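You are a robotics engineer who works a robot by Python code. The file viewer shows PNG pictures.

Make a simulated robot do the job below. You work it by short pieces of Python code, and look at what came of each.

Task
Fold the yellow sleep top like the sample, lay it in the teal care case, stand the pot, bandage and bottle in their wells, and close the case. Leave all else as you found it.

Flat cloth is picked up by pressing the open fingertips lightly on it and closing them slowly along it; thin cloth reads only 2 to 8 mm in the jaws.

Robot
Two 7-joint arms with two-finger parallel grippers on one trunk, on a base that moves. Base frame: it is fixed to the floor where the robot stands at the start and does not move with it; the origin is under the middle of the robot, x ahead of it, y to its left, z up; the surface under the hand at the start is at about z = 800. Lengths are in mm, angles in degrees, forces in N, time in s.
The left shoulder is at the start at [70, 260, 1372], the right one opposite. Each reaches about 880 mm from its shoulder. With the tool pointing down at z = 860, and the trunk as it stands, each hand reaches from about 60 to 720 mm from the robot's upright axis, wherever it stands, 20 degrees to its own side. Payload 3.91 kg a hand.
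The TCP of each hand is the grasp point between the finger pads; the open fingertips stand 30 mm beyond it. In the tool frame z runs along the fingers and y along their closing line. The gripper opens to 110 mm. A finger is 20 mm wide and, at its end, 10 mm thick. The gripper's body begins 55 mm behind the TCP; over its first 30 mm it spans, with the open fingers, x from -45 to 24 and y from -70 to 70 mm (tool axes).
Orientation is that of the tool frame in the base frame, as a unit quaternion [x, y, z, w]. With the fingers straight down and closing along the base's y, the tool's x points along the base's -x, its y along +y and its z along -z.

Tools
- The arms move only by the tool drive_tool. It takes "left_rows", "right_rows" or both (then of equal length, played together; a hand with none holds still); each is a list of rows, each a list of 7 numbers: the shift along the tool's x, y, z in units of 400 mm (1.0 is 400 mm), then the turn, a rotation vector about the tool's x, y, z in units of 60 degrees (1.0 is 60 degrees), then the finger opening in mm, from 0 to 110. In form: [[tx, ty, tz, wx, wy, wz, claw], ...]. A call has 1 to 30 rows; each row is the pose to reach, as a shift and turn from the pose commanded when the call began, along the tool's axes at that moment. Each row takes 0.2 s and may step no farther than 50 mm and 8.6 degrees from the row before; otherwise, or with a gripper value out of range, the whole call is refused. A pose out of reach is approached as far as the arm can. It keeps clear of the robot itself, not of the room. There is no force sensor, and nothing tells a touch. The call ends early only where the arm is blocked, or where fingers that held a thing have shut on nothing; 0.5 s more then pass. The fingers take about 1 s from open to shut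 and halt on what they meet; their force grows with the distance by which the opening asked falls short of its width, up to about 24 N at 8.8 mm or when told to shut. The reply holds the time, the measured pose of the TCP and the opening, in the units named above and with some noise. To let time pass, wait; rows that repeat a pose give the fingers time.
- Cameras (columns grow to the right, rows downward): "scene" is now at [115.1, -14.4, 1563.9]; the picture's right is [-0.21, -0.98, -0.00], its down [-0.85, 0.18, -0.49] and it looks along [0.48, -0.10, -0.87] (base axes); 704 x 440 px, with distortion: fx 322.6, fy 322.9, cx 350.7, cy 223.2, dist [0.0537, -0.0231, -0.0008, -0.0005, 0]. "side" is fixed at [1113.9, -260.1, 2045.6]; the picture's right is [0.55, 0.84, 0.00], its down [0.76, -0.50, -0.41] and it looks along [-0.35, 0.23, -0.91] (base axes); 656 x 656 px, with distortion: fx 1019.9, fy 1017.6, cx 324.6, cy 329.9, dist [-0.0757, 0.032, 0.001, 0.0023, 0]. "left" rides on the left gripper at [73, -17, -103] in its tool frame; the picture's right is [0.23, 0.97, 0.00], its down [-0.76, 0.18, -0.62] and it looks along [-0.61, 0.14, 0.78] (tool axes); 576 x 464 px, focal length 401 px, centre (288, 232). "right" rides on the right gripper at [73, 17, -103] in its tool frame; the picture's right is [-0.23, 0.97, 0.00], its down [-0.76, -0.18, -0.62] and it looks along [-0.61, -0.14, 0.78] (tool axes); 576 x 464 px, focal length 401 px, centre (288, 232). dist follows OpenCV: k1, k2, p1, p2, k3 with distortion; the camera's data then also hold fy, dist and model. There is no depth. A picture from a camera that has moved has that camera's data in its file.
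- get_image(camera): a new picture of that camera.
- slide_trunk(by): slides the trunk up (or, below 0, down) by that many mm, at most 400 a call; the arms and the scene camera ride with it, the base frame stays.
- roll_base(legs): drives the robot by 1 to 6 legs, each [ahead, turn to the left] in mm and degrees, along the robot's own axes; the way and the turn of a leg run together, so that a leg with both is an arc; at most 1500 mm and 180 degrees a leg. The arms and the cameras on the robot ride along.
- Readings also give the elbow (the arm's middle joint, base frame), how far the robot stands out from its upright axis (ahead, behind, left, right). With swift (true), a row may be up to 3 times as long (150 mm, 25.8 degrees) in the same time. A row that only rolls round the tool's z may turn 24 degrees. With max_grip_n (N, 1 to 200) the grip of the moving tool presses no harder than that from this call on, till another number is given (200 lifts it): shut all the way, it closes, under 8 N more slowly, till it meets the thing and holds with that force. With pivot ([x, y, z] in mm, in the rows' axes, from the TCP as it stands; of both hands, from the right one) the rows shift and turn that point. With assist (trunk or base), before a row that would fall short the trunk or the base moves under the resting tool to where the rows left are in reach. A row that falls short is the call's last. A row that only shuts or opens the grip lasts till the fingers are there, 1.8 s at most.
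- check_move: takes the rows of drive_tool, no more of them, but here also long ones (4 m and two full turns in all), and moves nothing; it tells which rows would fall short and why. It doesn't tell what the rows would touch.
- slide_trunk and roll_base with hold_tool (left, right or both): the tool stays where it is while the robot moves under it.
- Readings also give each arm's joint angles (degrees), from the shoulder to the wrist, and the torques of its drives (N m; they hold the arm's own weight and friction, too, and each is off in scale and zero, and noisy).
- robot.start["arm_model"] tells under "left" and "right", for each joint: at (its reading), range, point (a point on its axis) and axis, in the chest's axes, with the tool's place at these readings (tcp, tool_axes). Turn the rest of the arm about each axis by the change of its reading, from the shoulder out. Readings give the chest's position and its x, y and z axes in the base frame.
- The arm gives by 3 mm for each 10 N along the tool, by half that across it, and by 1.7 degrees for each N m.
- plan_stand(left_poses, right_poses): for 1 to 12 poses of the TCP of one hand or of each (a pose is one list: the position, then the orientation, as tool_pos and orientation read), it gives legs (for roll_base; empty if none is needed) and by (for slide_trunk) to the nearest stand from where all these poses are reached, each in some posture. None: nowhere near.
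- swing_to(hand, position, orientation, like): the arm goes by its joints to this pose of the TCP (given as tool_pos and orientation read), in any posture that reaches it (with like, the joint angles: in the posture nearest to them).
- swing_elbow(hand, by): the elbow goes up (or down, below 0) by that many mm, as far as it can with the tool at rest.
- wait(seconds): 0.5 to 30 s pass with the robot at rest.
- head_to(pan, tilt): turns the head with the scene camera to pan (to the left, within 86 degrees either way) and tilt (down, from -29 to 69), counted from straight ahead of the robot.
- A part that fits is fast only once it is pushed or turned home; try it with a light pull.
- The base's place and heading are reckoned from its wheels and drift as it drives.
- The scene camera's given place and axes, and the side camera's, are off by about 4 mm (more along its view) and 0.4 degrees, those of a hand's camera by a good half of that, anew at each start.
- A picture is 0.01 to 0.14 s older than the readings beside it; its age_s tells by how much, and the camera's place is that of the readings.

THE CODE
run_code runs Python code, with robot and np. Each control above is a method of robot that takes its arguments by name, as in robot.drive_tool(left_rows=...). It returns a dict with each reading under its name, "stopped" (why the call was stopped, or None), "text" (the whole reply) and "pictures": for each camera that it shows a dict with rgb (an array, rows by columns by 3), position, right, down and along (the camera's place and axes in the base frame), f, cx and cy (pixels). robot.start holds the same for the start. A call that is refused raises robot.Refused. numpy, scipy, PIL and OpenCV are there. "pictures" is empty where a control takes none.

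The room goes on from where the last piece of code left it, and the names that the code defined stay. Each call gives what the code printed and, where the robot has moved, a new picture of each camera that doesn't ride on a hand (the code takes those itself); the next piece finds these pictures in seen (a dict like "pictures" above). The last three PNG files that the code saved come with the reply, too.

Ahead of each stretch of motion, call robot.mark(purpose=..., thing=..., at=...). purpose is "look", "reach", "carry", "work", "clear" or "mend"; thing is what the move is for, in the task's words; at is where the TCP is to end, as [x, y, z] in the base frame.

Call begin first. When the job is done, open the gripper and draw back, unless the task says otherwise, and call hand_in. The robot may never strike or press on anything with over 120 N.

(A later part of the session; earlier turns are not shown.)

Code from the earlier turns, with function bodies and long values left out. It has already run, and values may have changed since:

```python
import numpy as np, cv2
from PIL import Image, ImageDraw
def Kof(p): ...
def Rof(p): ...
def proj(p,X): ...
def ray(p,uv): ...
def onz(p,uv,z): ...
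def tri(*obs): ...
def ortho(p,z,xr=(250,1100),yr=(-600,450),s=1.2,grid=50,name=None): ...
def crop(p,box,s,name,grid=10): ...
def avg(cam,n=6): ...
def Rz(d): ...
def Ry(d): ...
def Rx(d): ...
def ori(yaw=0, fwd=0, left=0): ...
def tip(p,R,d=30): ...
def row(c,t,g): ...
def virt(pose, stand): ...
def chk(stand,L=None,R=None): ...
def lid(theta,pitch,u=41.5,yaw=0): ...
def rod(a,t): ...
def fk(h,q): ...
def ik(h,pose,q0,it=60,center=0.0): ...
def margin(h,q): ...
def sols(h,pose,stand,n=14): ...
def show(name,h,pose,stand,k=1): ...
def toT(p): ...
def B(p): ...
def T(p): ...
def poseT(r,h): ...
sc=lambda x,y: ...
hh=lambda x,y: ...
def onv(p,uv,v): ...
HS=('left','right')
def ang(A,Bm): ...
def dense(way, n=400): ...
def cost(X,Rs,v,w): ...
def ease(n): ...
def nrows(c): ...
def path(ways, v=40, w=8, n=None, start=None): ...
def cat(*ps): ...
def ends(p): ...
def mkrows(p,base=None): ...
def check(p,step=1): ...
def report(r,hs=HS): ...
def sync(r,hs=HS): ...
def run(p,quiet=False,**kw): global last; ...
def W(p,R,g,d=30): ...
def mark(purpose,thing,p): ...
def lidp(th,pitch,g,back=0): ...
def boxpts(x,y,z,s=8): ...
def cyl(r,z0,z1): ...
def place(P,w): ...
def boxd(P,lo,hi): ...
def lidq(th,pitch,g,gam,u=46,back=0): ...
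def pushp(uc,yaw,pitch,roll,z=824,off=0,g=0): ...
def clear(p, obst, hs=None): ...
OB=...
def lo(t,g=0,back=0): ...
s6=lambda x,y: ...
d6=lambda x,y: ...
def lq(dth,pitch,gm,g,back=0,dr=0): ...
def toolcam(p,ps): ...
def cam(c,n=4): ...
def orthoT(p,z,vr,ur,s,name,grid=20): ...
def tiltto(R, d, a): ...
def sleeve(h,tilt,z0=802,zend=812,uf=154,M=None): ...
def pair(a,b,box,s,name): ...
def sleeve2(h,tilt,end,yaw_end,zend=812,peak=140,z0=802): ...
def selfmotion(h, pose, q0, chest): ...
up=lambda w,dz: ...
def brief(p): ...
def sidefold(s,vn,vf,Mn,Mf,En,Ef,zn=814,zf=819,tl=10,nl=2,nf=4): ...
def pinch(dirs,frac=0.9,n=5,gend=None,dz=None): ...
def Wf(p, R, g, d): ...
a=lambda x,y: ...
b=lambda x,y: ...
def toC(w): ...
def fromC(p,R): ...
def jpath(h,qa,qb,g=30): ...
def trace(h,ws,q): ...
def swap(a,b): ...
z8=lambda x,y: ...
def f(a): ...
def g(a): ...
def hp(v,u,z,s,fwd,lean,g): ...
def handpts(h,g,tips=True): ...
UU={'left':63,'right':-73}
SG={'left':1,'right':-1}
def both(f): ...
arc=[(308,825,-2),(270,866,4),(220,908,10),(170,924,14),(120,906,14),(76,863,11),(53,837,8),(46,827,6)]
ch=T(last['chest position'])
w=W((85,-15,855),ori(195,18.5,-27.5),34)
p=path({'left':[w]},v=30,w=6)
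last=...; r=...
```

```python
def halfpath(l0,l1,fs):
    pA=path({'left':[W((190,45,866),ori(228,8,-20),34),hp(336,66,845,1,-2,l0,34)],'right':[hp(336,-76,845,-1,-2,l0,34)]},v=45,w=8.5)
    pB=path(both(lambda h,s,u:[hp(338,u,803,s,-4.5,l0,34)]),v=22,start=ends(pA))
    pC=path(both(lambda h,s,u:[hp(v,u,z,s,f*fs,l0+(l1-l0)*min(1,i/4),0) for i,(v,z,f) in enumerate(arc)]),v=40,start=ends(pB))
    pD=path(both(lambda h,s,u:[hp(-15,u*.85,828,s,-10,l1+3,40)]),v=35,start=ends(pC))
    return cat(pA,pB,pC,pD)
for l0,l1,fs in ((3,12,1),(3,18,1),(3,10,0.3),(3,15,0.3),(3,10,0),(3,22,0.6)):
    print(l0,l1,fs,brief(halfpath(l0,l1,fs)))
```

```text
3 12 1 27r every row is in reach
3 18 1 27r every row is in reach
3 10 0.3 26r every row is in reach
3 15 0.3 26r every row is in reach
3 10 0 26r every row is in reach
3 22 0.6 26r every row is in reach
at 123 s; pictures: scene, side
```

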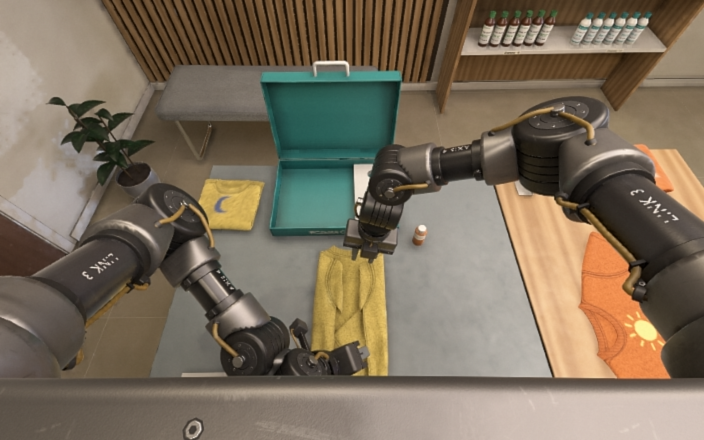

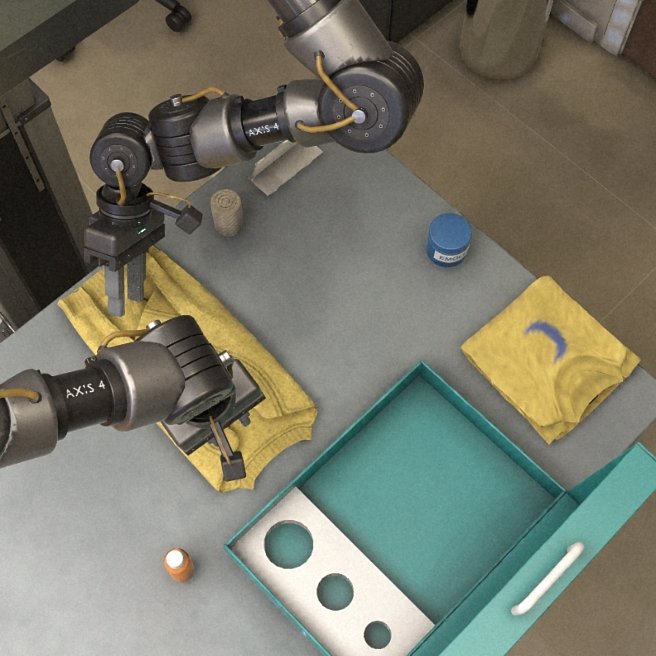

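```python
pA=path({'left':[W((190,45,866),ori(228,8,-20),34),hp(336,65,840,1,-2,3,34)],'right':[hp(336,-75,840,-1,-2,3,34)]},v=38)
assert 'every' in brief(pA); clear(pA,OB)
r=run(pA)
La=cam('left',3);Ra=cam('right',3)
A=orthoT(La,805,(270,400),(-10,120),5,None,10);Bb=orthoT(Ra,805,(270,400),(-130,0),5,None,10)
im=Image.new('RGB',(A.width*2,A.height)); im.paste(A,(0,0)); im.paste(Bb,(A.width,0)); im.save('a.png')
D9=cam('side',6);orthoT(D9,808,(-40,420),(-200,200),2.5,'c.png',50)
S9=cam('scene',6);orthoT(S9,808,(-40,420),(-200,200),2.5,'b.png',50)
```

```text
{'hands': (48.0, 11), 'l-table': (38.6, 11), 'l-case': (34.9, 11), 'r-table': (38.6, 11), 'r-case': (34.9, 11)}
left: tcp [336.8  66.4 870.1] tip [335.8  64.8 840.2] err [-0.2 -0.2  0.2] ang 0.2 gap 33.3 q [ 66.   9. -98.  72. -69. -16.  62.] el [ 258.  283. 1213.] tq [18.73, -2.58, 5.81, 1.54, 0.07, -0.01, 0.17]
right: tcp [336.8 -76.3 869.5] tip [335.7 -74.7 839.6] err [-0.2  0.3 -0.4] ang 0.1 gap 33.5 q [ 66.   8. -99.  71. -69. -15.  61.] el [ 254. -289. 1216.] tq [23.81, -1.69, 5.65, 1.83, 0.11, 0.13, -0.16]
t 126.4 stopped None chest [-158.2   -2.6 1372. ]
at 126 s; pictures: scene, side, a.png, c.png, b.png
```

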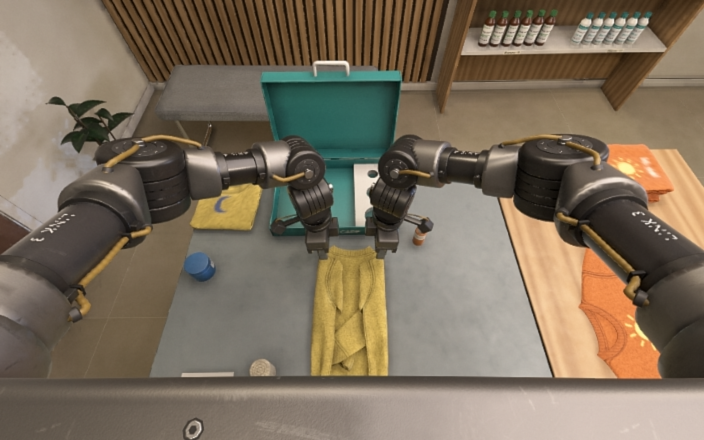

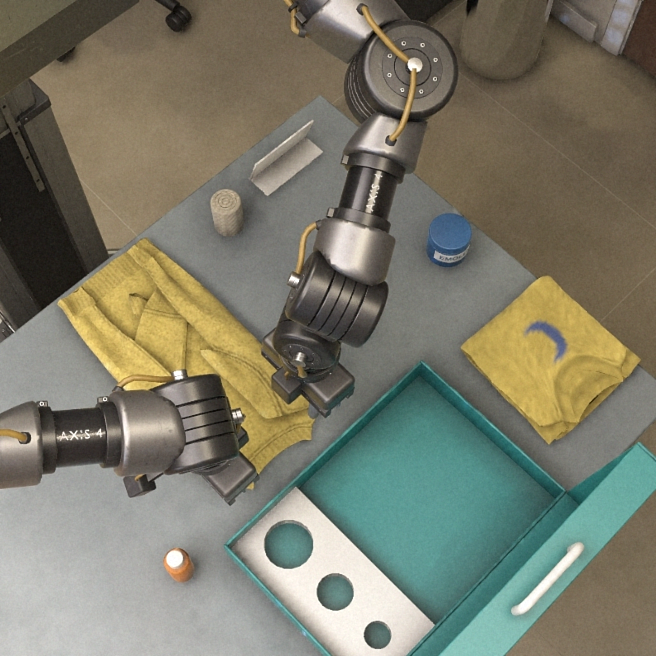

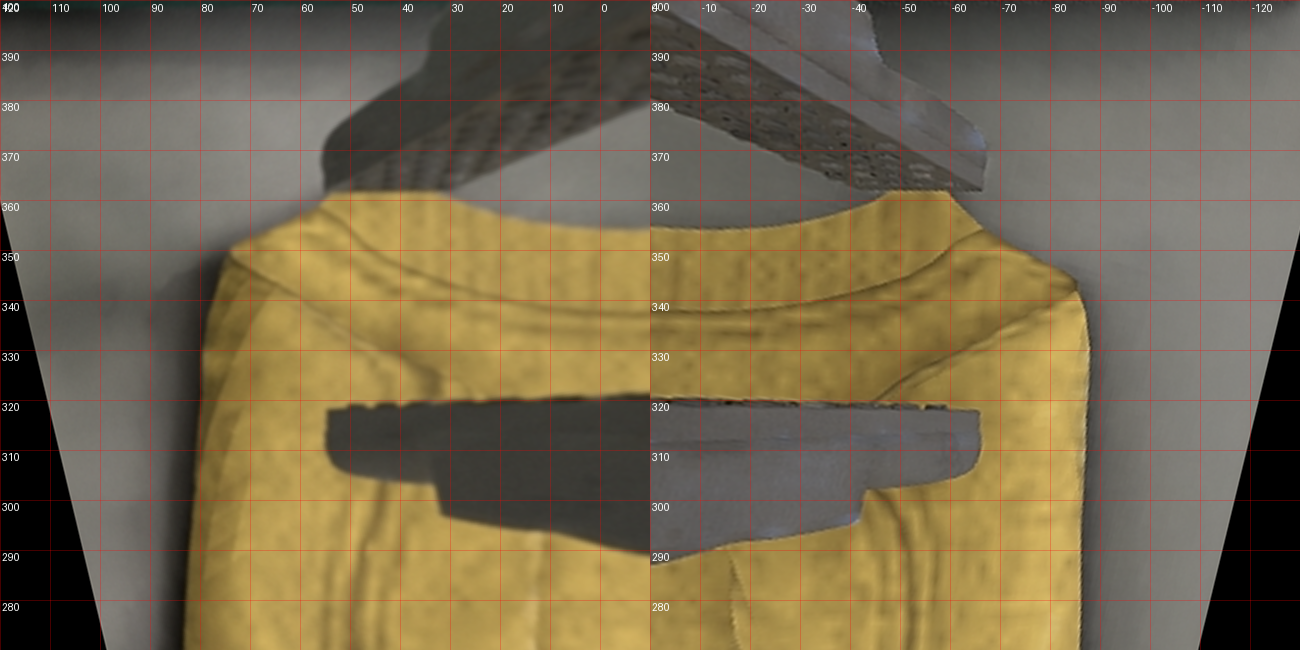

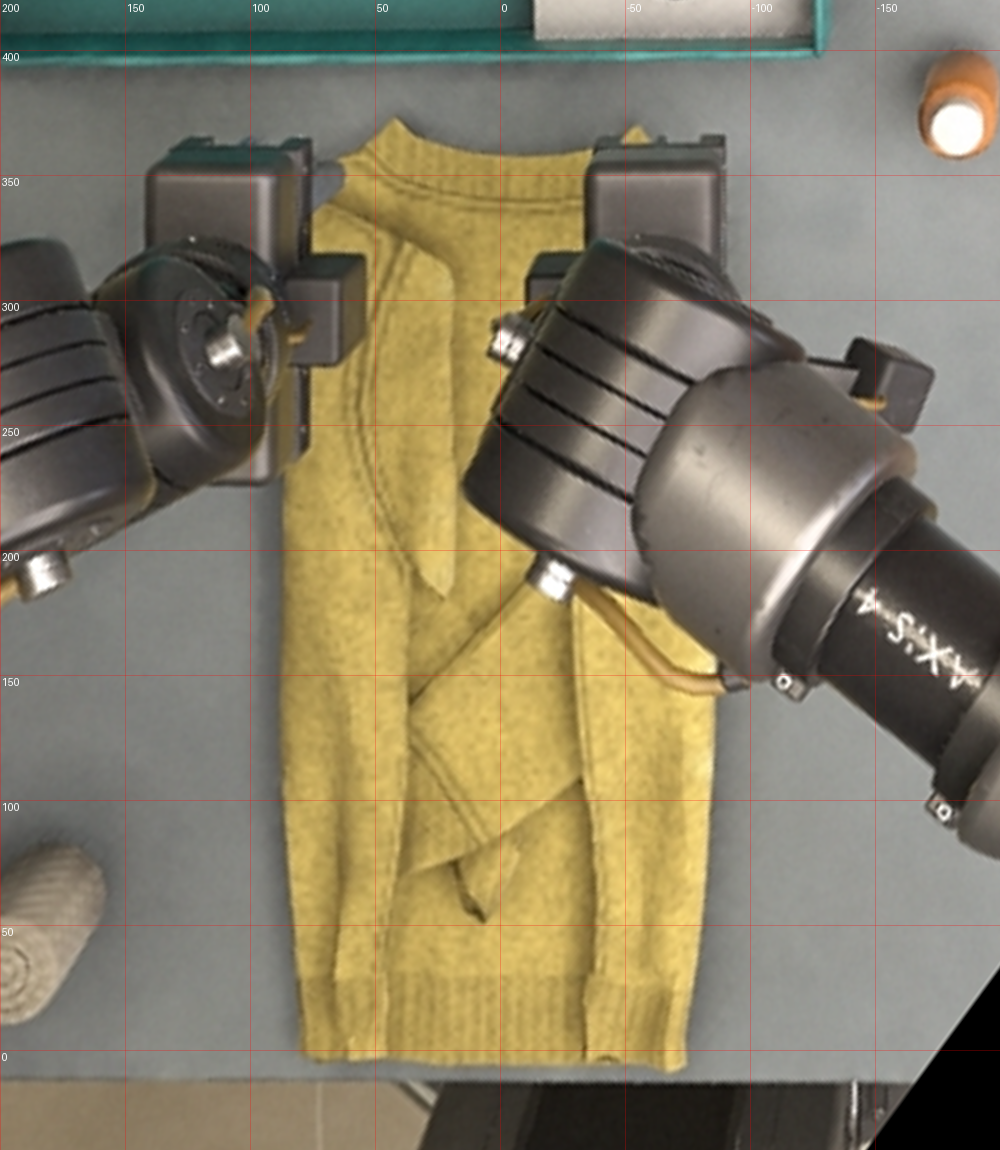

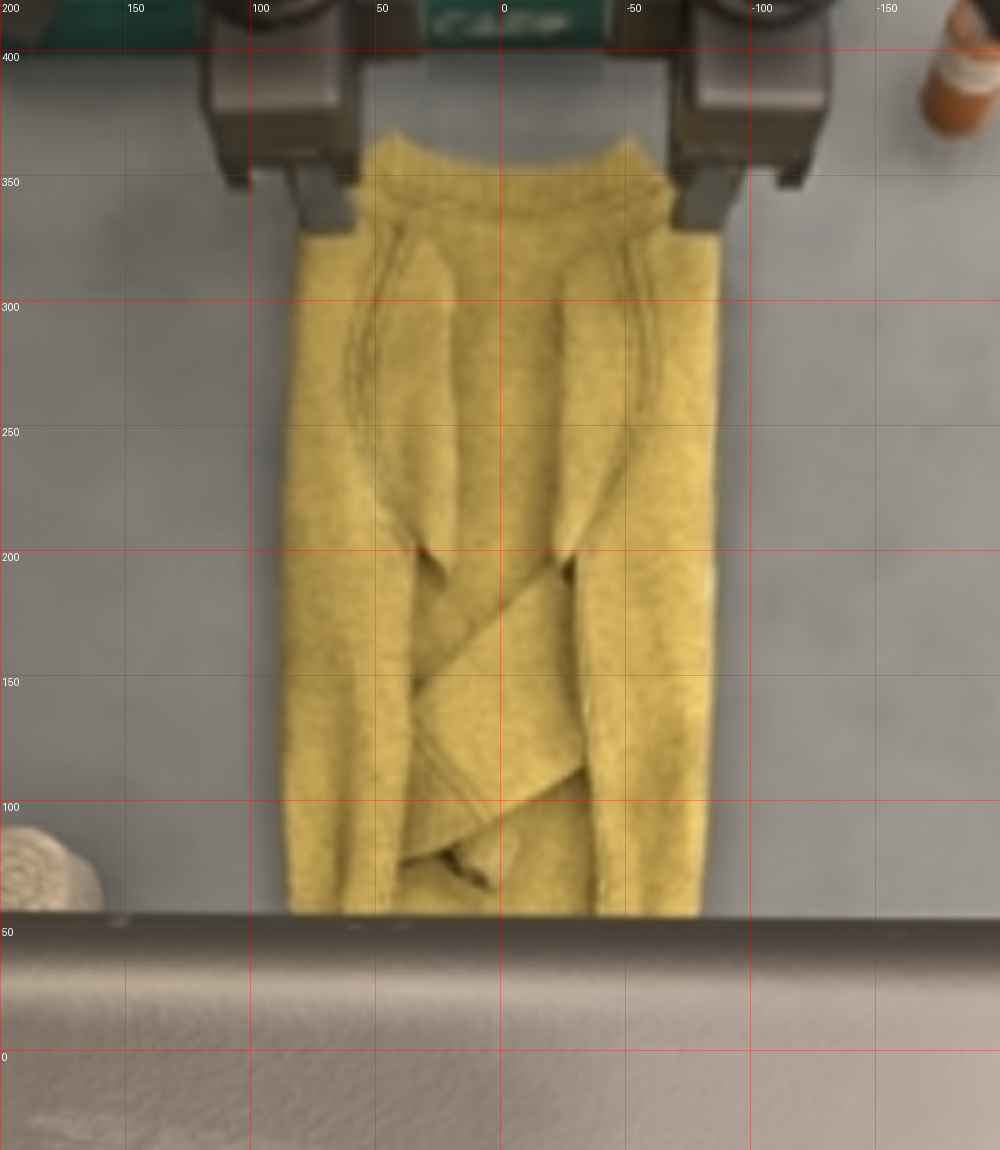

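```python
UU={'left':59.5,'right':-69.5}; VV={'left':338,'right':333}
pB=path(both(lambda h,s,u:[hp(VV[h],u,812,s,-4,4,30)]),v=14)
pB=cat(pB,path(both(lambda h,s,u:[hp(VV[h],u,802.0,s,-4,4,30)]),v=5,start=ends(pB)))
pC=path(both(lambda h,s,u:[hp(v,u,z,s,f*.6,4+10*min(1,i/4),0) for i,(v,z,f) in enumerate(arc)]),v=35,start=ends(pB))
t=brief(cat(pB,pC)); print(t); assert 'every' in t
r=run(pB)
La=cam('left',2);Ra=cam('right',2);pair(La,Ra,(140,20,440,300),2.4,'a.png')
mark('work','yellow sleep top (fold it in half)',[46,-5,857])
r=run(pinch({'left':(-1,0),'right':(-1,0)},n=7,frac=0.9,gend={'left':6,'right':6}))
La=cam('left',2);Ra=cam('right',2);pair(La,Ra,(140,20,440,300),2.4,'b.png')
```

```text
19r every row is in reach
left: tcp [338.9  61.  833.5] tip [337.   58.8 803.6] err [-1.1 -0.6  1.6] ang 0.4 gap 30.2 q [ 63.   6. -99.  62. -65. -13.  55.] el [ 249.  265. 1194.] tq [16.9, -2.47, 4.22, 0.88, -0.14, 0.01, 0.13]
right: tcp [334.  -70.8 833.2] tip [331.8 -68.7 803.4] err [-1.1  0.7  1.3] ang 0.3 gap 29.9 q [  63.    6. -100.   62.  -65.  -12.   55.] el [ 245. -272. 1195.] tq [23.08, -1.32, 4.67, 1.48, 0.15, -0.01, -0.18]
t 128.5 stopped None chest [-159.5   -2.3 1372. ]
left: tcp [329.3  61.  834. ] tip [327.3  59.  804.1] err [-0.  -0.6  2.1] ang 0.3 gap 2.1 q [ 62.   7. -99.  65. -66. -14.  56.] el [ 248.  268. 1192.] tq [16.41, -2.28, 4.41, 0.92, -0.02, 0.0, 0.16]
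right: tcp [324.2 -71.1 834.3] tip [322.2 -69.  804.5] err [-0.   0.4  2.4] ang 0.2 gap 6.2 q [  63.    7. -100.   66.  -65.  -14.   57.] el [ 244. -281. 1193.] tq [20.61, -1.24, 4.02, 1.81, -0.36, 0.15, -0.12]
t 135.2 stopped None chest [-159.1   -2.3 1372. ]
at 135 s; pictures: scene, side, a.png, b.png
```

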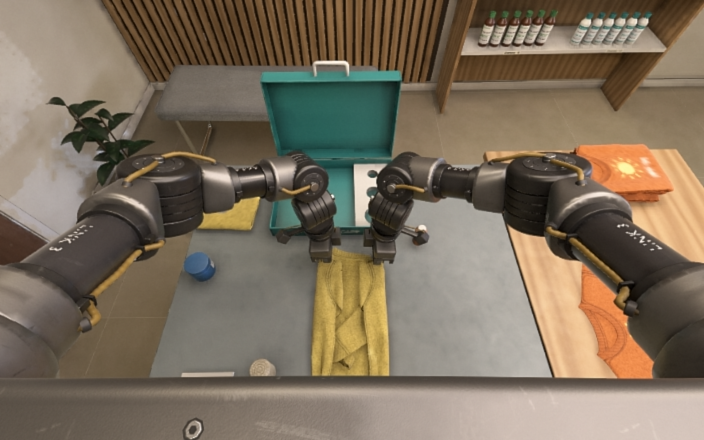

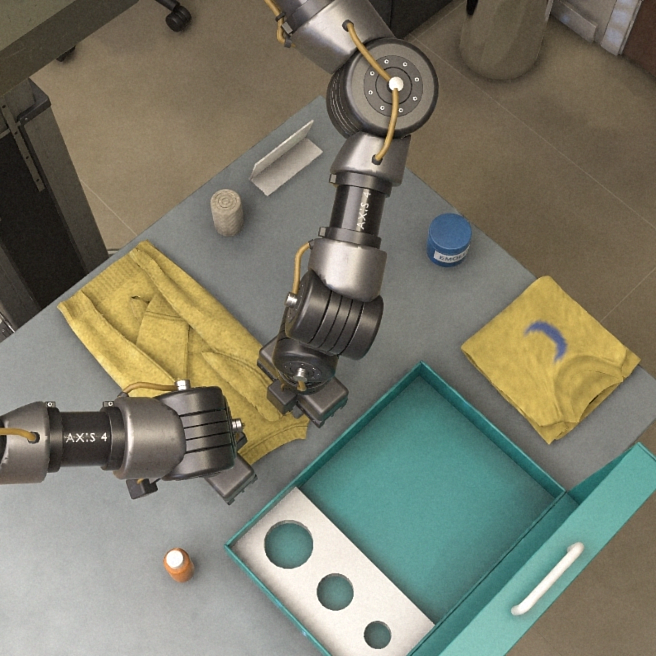

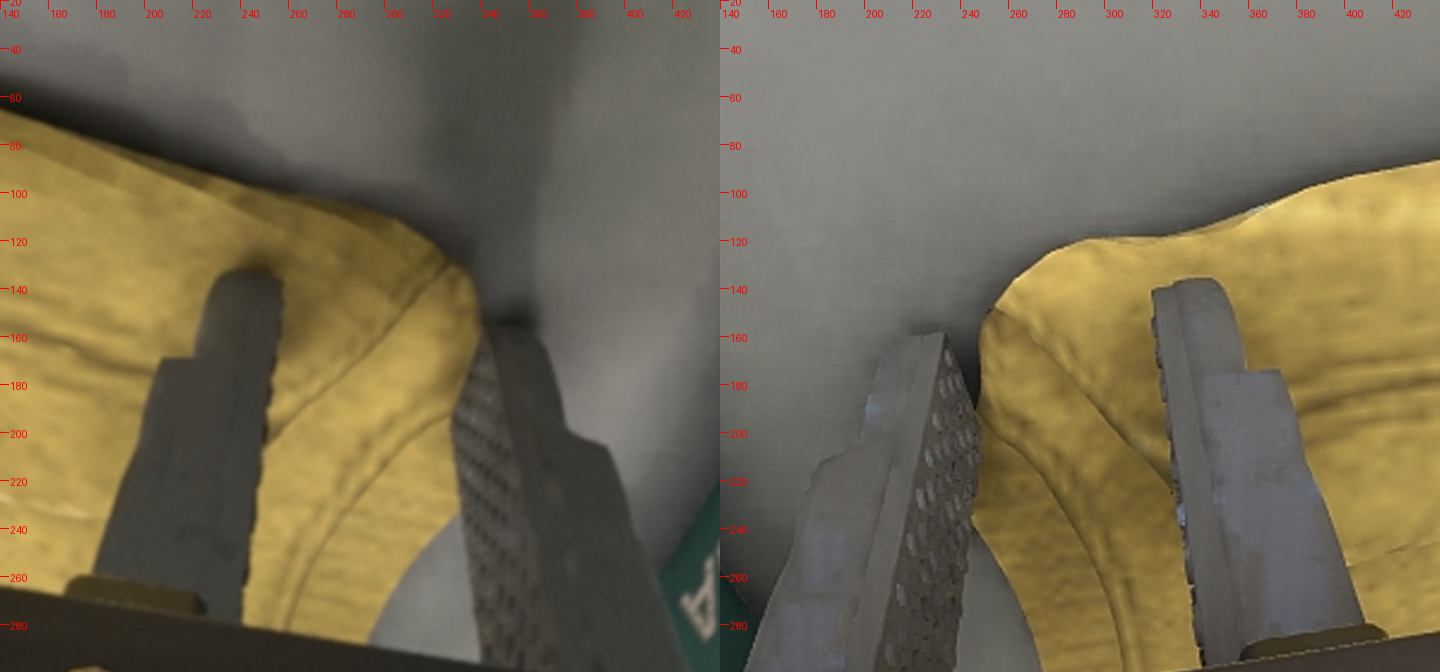

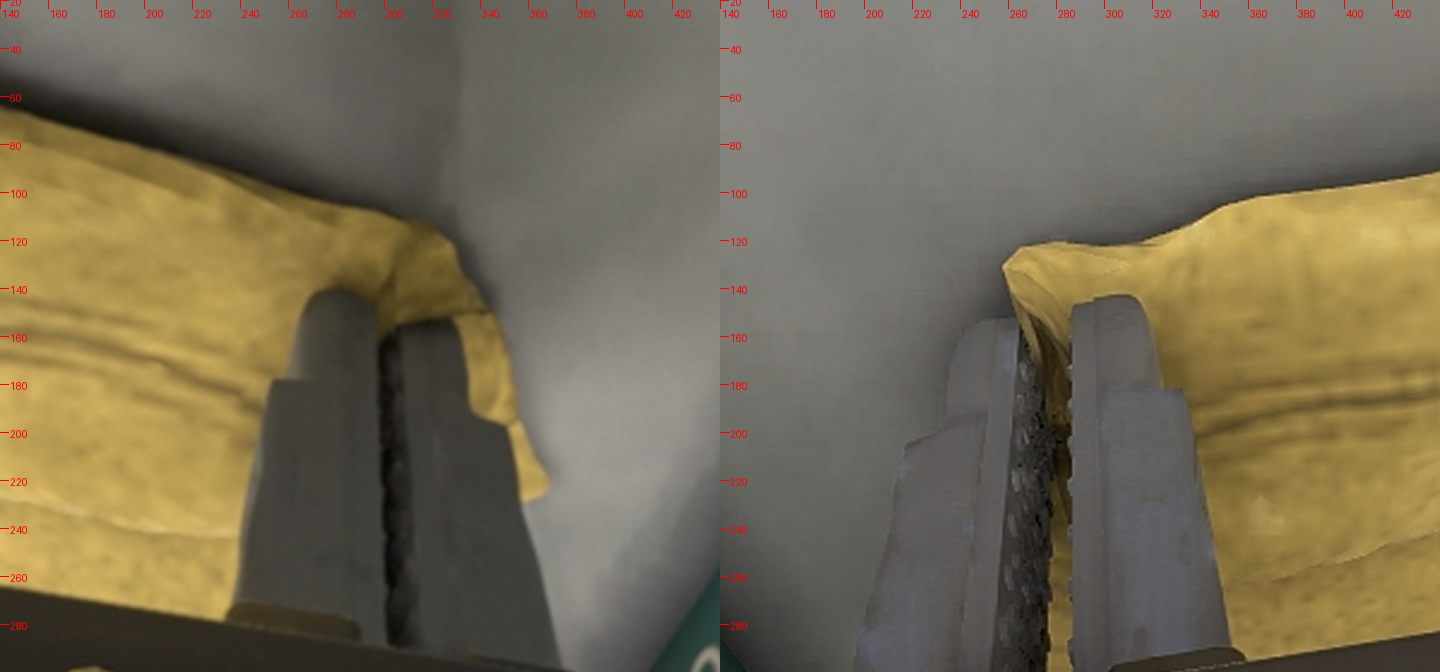

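```python
mark('mend','left shoulder of the yellow sleep top (pinch again)',[336,61,833])
p=path({'left':[hp(327.5,59.5,806,1,-4,4,14),hp(335,62,818,1,-6,4,34)]},v=6)
r=run(p)
La=cam('left',3);crop(La,(140,20,440,300),3,'b.png',20)
orthoT(La,804,(280,390),(10,110),7,'a.png',10)
```

```text
left: tcp [337.4  64.2 848. ] tip [334.4  62.  818.2] err [-0.7  0.1  0.2] ang 0.3 gap 34.6 q [ 64.   7. -98.  64. -68. -11.  56.] el [ 253.  268. 1201.] tq [19.56, -1.77, 5.59, 1.61, -0.1, 0.13, 0.15]
t 136.9 stopped None chest [-158.7   -2.3 1372. ]
at 137 s; pictures: scene, side, b.png, a.png
```

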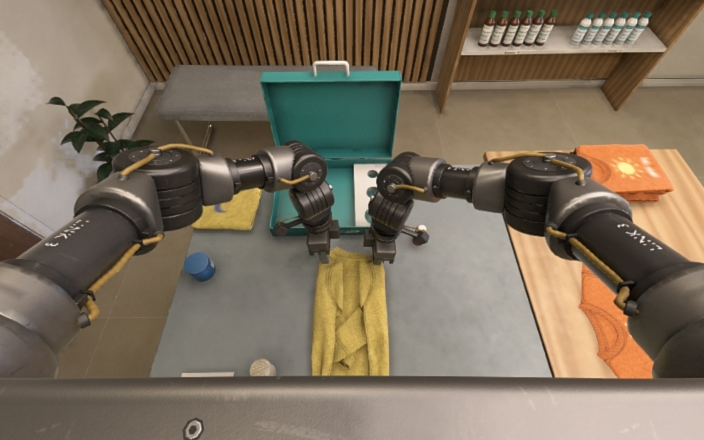

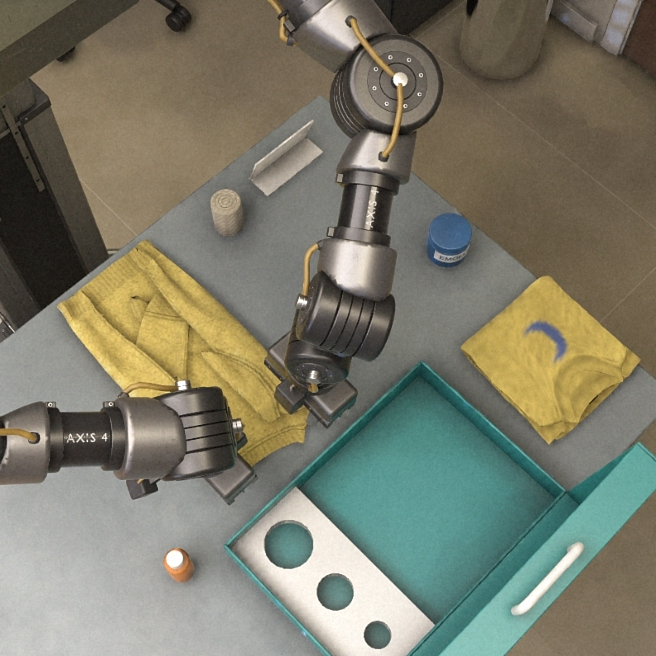

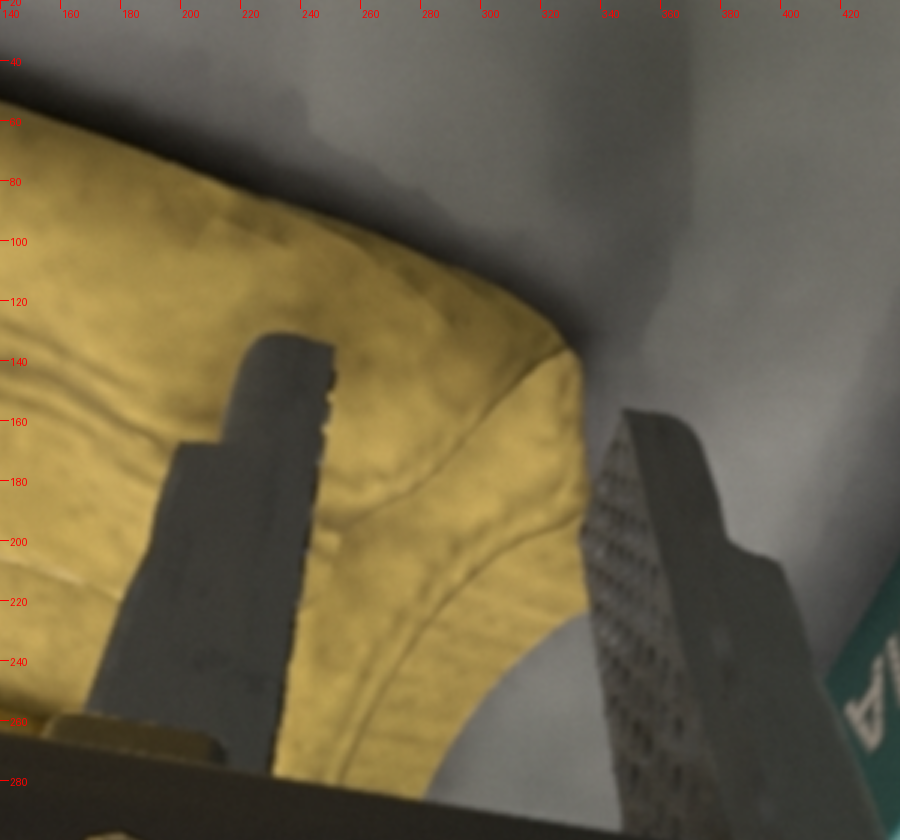

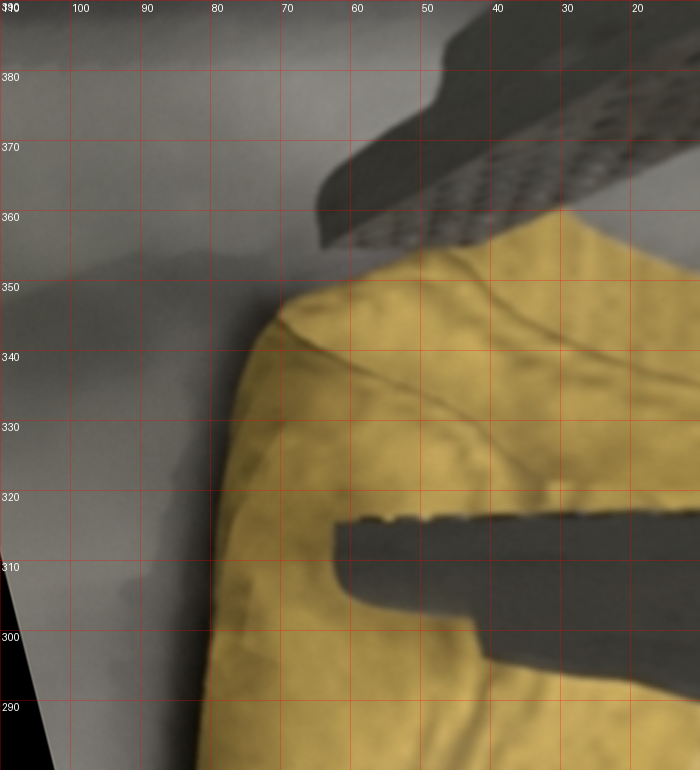

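```python
p=path({'left':[hp(340,58.5,810,1,-7,4,35),hp(340,58.5,802.3,1,-7,4,35)]},v=4.5)
t=brief(cat(p,path({'left':[hp(326,58.5,803,1,-6,4,0)]},start=ends(p)))); print(t); assert 'every' in t
r=run(p)
L1=cam('left',2)
r=run(pinch({'left':(-1,0)},n=7,frac=0.9,gend={'left':6},dz={'left':0.8}))
L2_=cam('left',2);pair(L1,L2_,(140,20,440,300),2.4,'b.png')
```

```text
7r every row is in reach
left: tcp [343.5  60.3 833.7] tip [339.9  58.1 804. ] err [-0.2 -0.3  1.7] ang 0.1 gap 34.3 q [ 63.   4. -99.  56. -67.  -8.  51.] el [ 250.  249. 1196.] tq [17.15, -2.64, 3.71, 0.66, 0.17, -0.07, 0.12]
t 138.6 stopped None chest [-159.3   -2.3 1372.1]
left: tcp [329.9  60.  834.1] tip [326.3  57.9 804.4] err [-0.7 -0.6  1.3] ang 0.2 gap 6.2 q [ 62.   5. -98.  61. -68. -10.  54.] el [ 248.  260. 1193.] tq [17.1, -2.09, 4.06, 0.97, -0.28, 0.12, 0.09]
t 145.2 stopped None chest [-158.9   -2.4 1372. ]
at 145 s; pictures: scene, side, b.png
```

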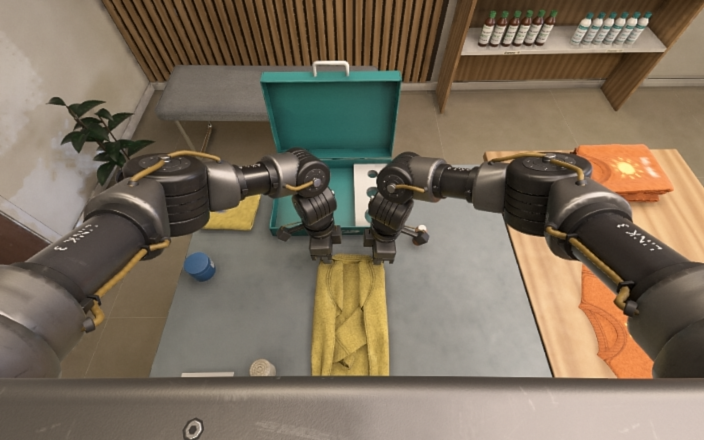

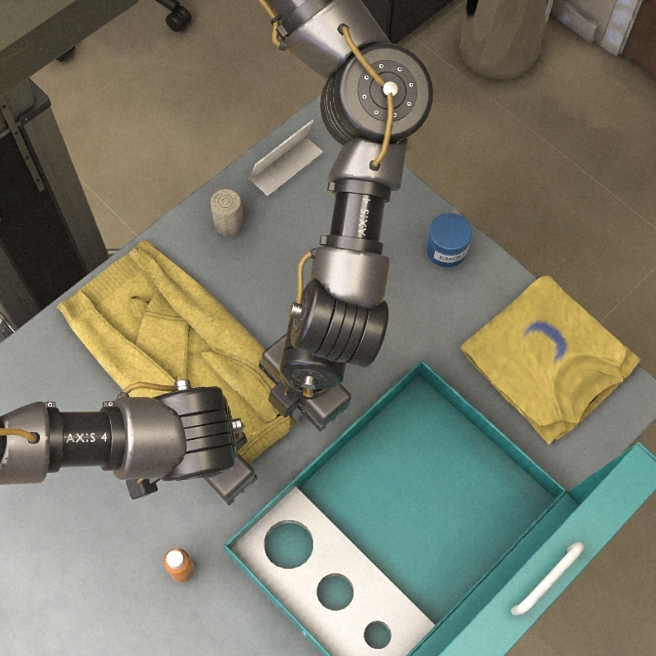

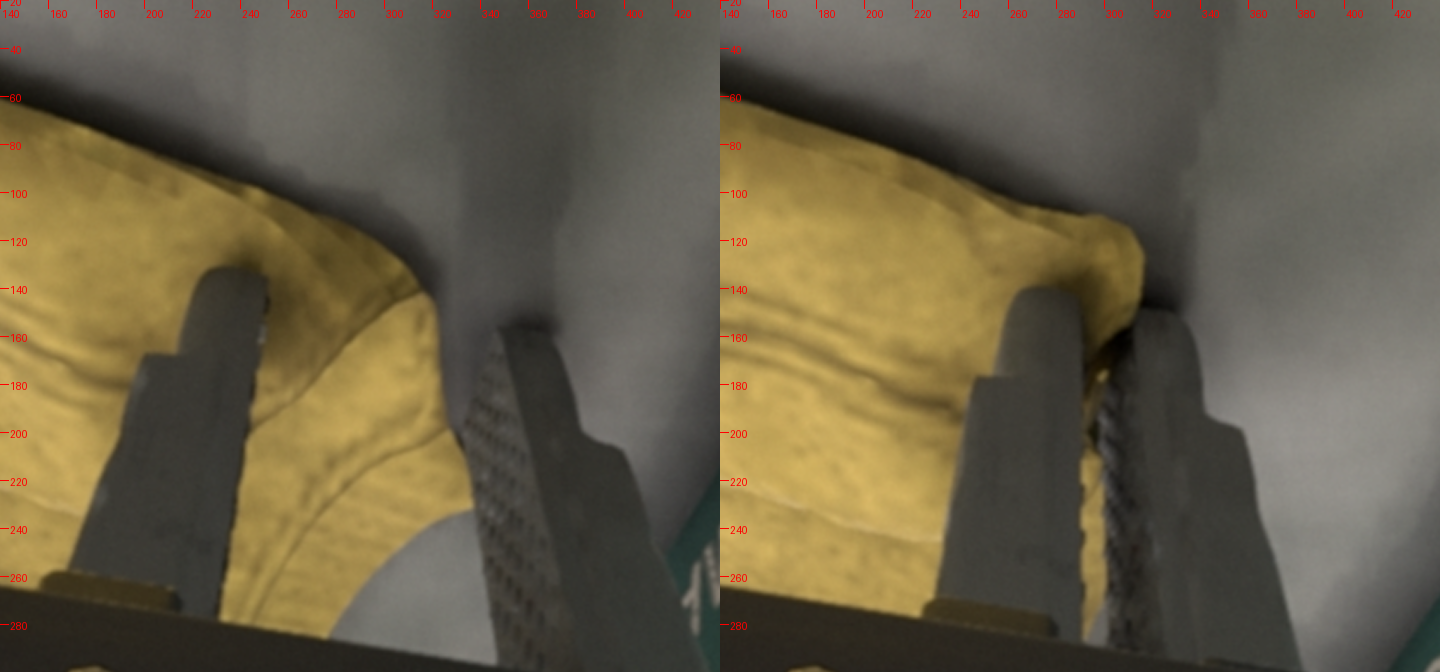

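```python
U0={'left':58.5,'right':-69.5}; U1={'left':68,'right':-65}; DV={'left':2.2,'right':-2.2}
fr=[0.1,0.25,0.45,0.6,0.8,0.95,1,1]
arc=[(309,824,-2),(272,864,2),(222,906,6),(172,924,8),(122,908,9),(78,866,8),(54,840,7),(46,829,6)]
pC=path(both(lambda h,s,u:[hp(v+DV[h],U0[h]+(U1[h]-U0[h])*fr[i],z,s,f,4+9*min(1,i/4),0) for i,(v,z,f) in enumerate(arc)]),v=22)
t=check(pC); assert 'every' in t
mark('work','yellow sleep top (fold it in half)',[46,2,857])
r=run(pC)
La=cam('left',3);Ra=cam('right',3);pair(La,Ra,(0,0,576,320),1.3,'a.png')
D9=cam('side',6);orthoT(D9,815,(-60,280),(-200,200),2.5,'c.png',50)
S9=cam('scene',6);orthoT(S9,815,(-60,280),(-200,200),2.5,'b.png',50)
```

```text
18 rows, step 1 : every row is in reach
left: tcp [ 45.2  74.1 857.6] tip [ 48.5  67.4 828.5] err [ 0.1 -0.6 -0.5] ang 0.3 gap 3.6 q [  54.   11. -122.  124.  -64.  -62.  107.] el [ 209.  300. 1138.] tq [10.2, -0.88, 3.39, 3.74, 0.18, 0.03, 0.08]
right: tcp [ 40.5 -71.6 858.3] tip [ 43.8 -64.9 829.2] err [-0.1  0.1  0.2] ang 0.3 gap 3.9 q [  55.    7. -124.  124.  -65.  -61.  110.] el [ 210. -289. 1141.] tq [13.85, -2.1, 3.23, 4.82, 0.14, -0.07, -0.12]
t 149.3 stopped None chest [-158.1   -2.6 1372.3]
at 150 s; pictures: scene, side, a.png, c.png, b.png
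```

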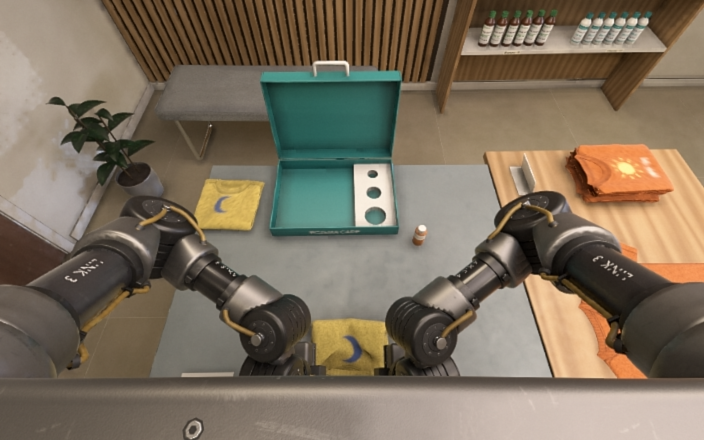

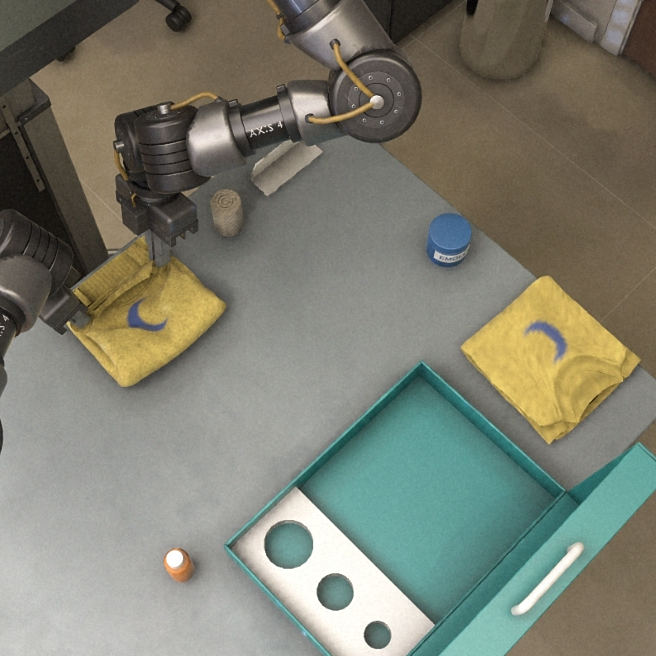

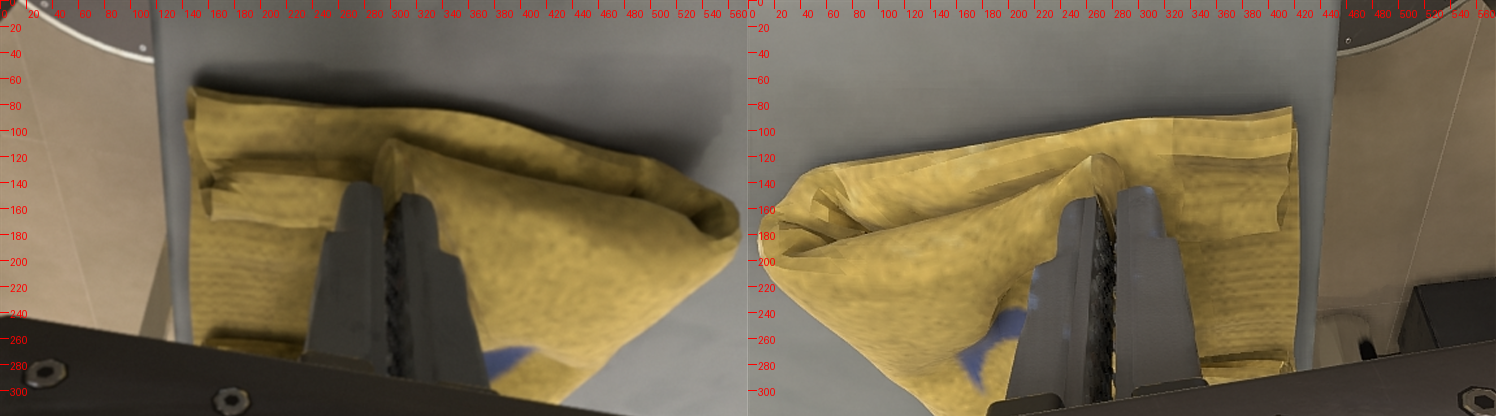

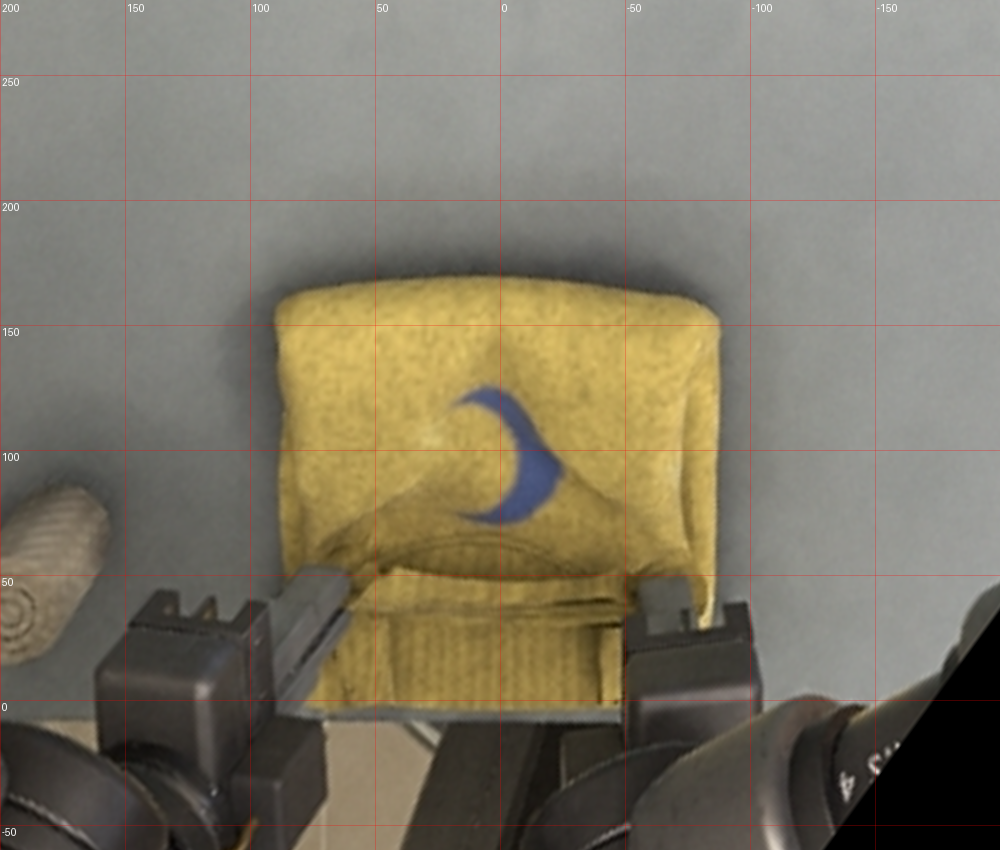

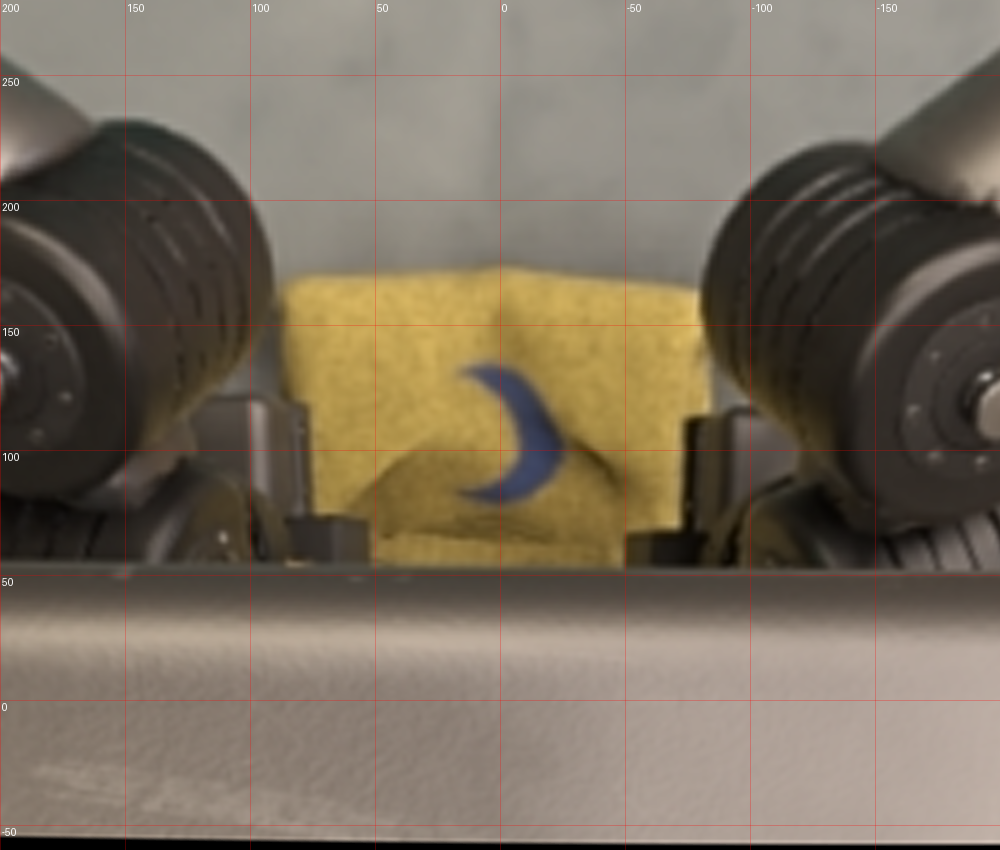

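```python
pS=cam('side',4); pH=cam('scene',4); pL=cam('left',3); pR=cam('right',3)
from PIL import Image
orthoT(pS,812,(-60,260),(-180,180),2.6,'a.png')
Image.fromarray(np.hstack([pL['rgb'],pR['rgb']]).astype(np.uint8)).resize((1728,696),Image.LANCZOS).save('b.png')
crop(pH,(230,220,480,440),4,'c.png',20)
```

```text
at 150 s; pictures: a.png, b.png, c.png
```

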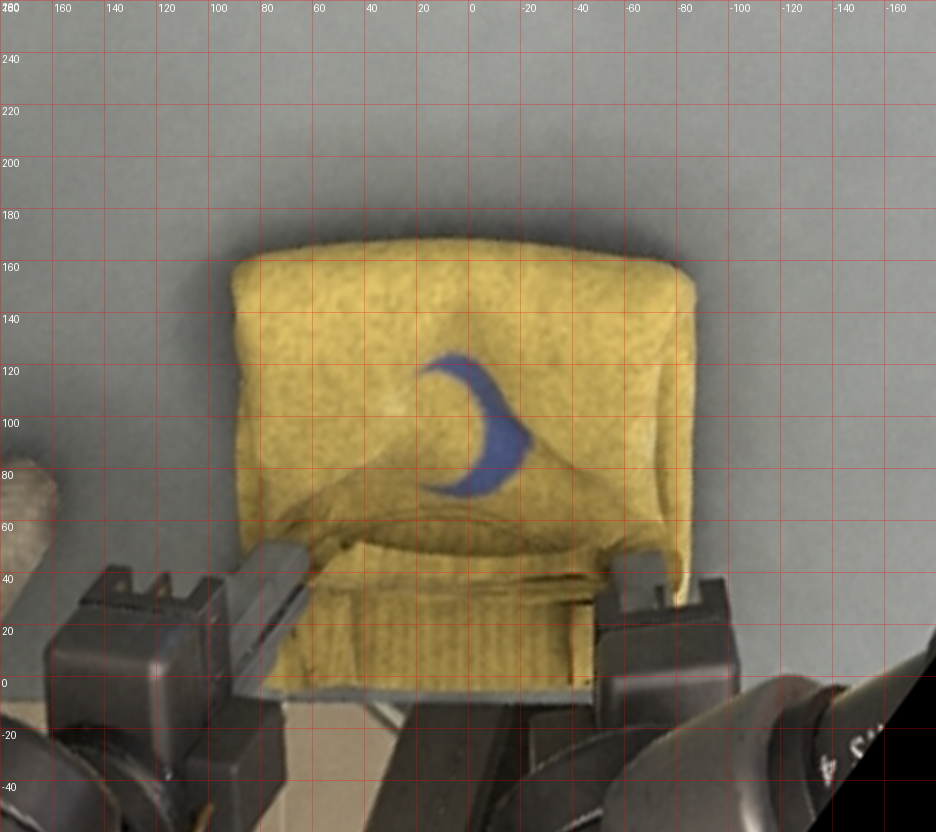

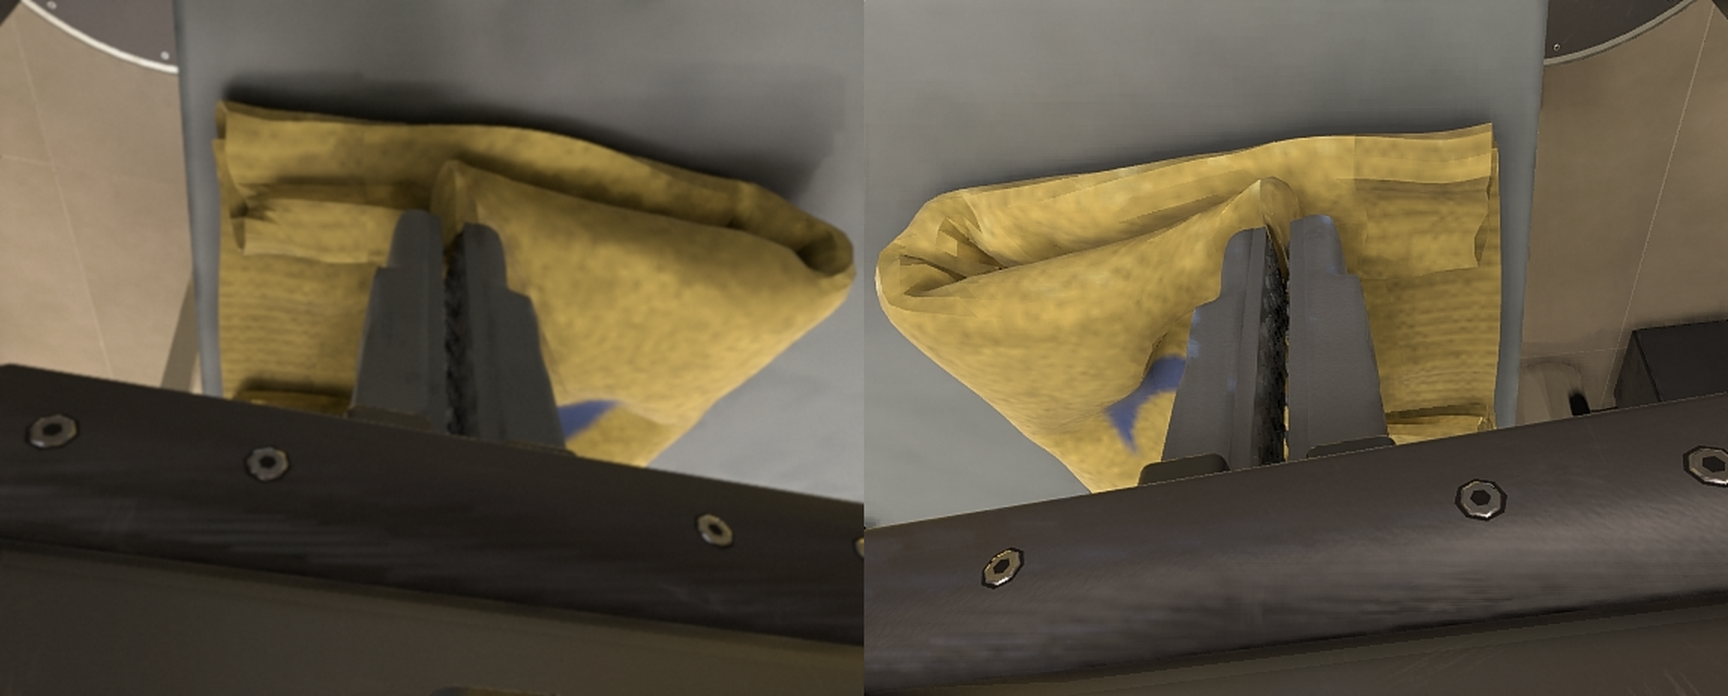

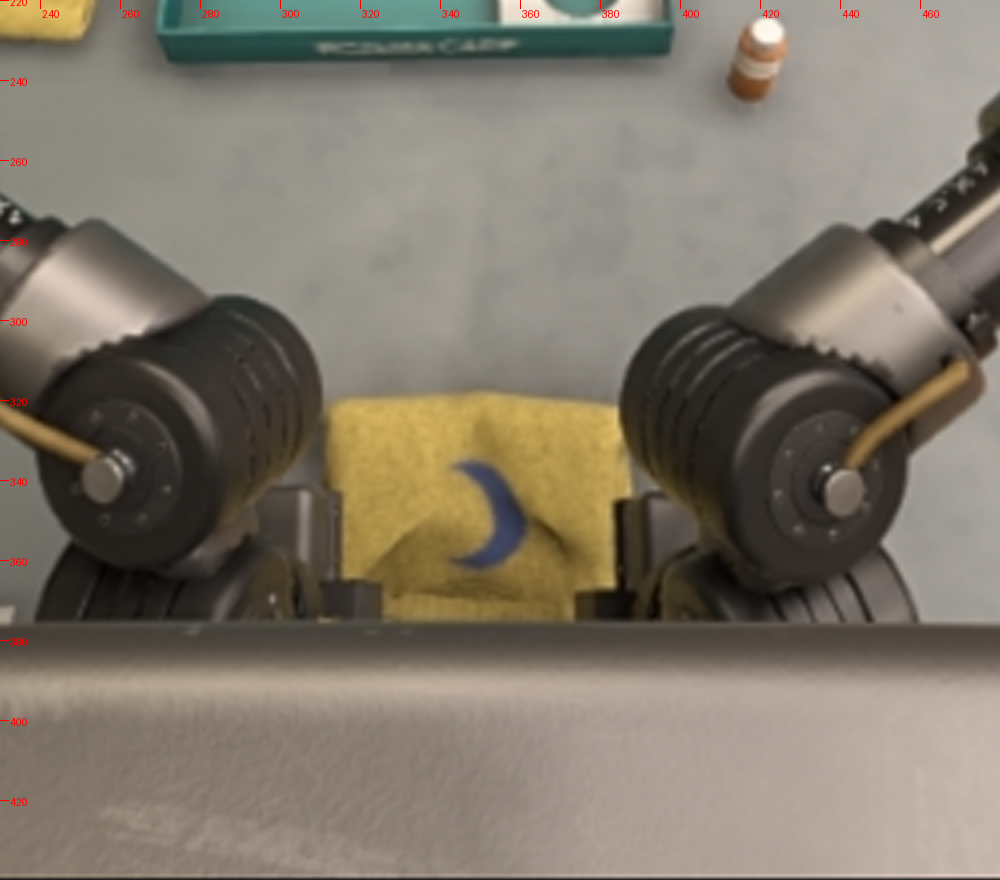

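```python
pS=cam('side',8)
c0=proj(pS,np.array([50,0,820.])); print(c0)
x,y=np.array(c0).ravel()[:2]
crop(pS,(int(x-80),int(y-80),int(x+80),int(y+80)),6,'a.png',20)
crop(pL,(130,50,430,260),4,'b.png',20)
crop(pR,(150,60,450,270),4,'c.png',20)
```

```text
[123.1 292.3]
at 150 s; pictures: a.png, b.png, c.png
```

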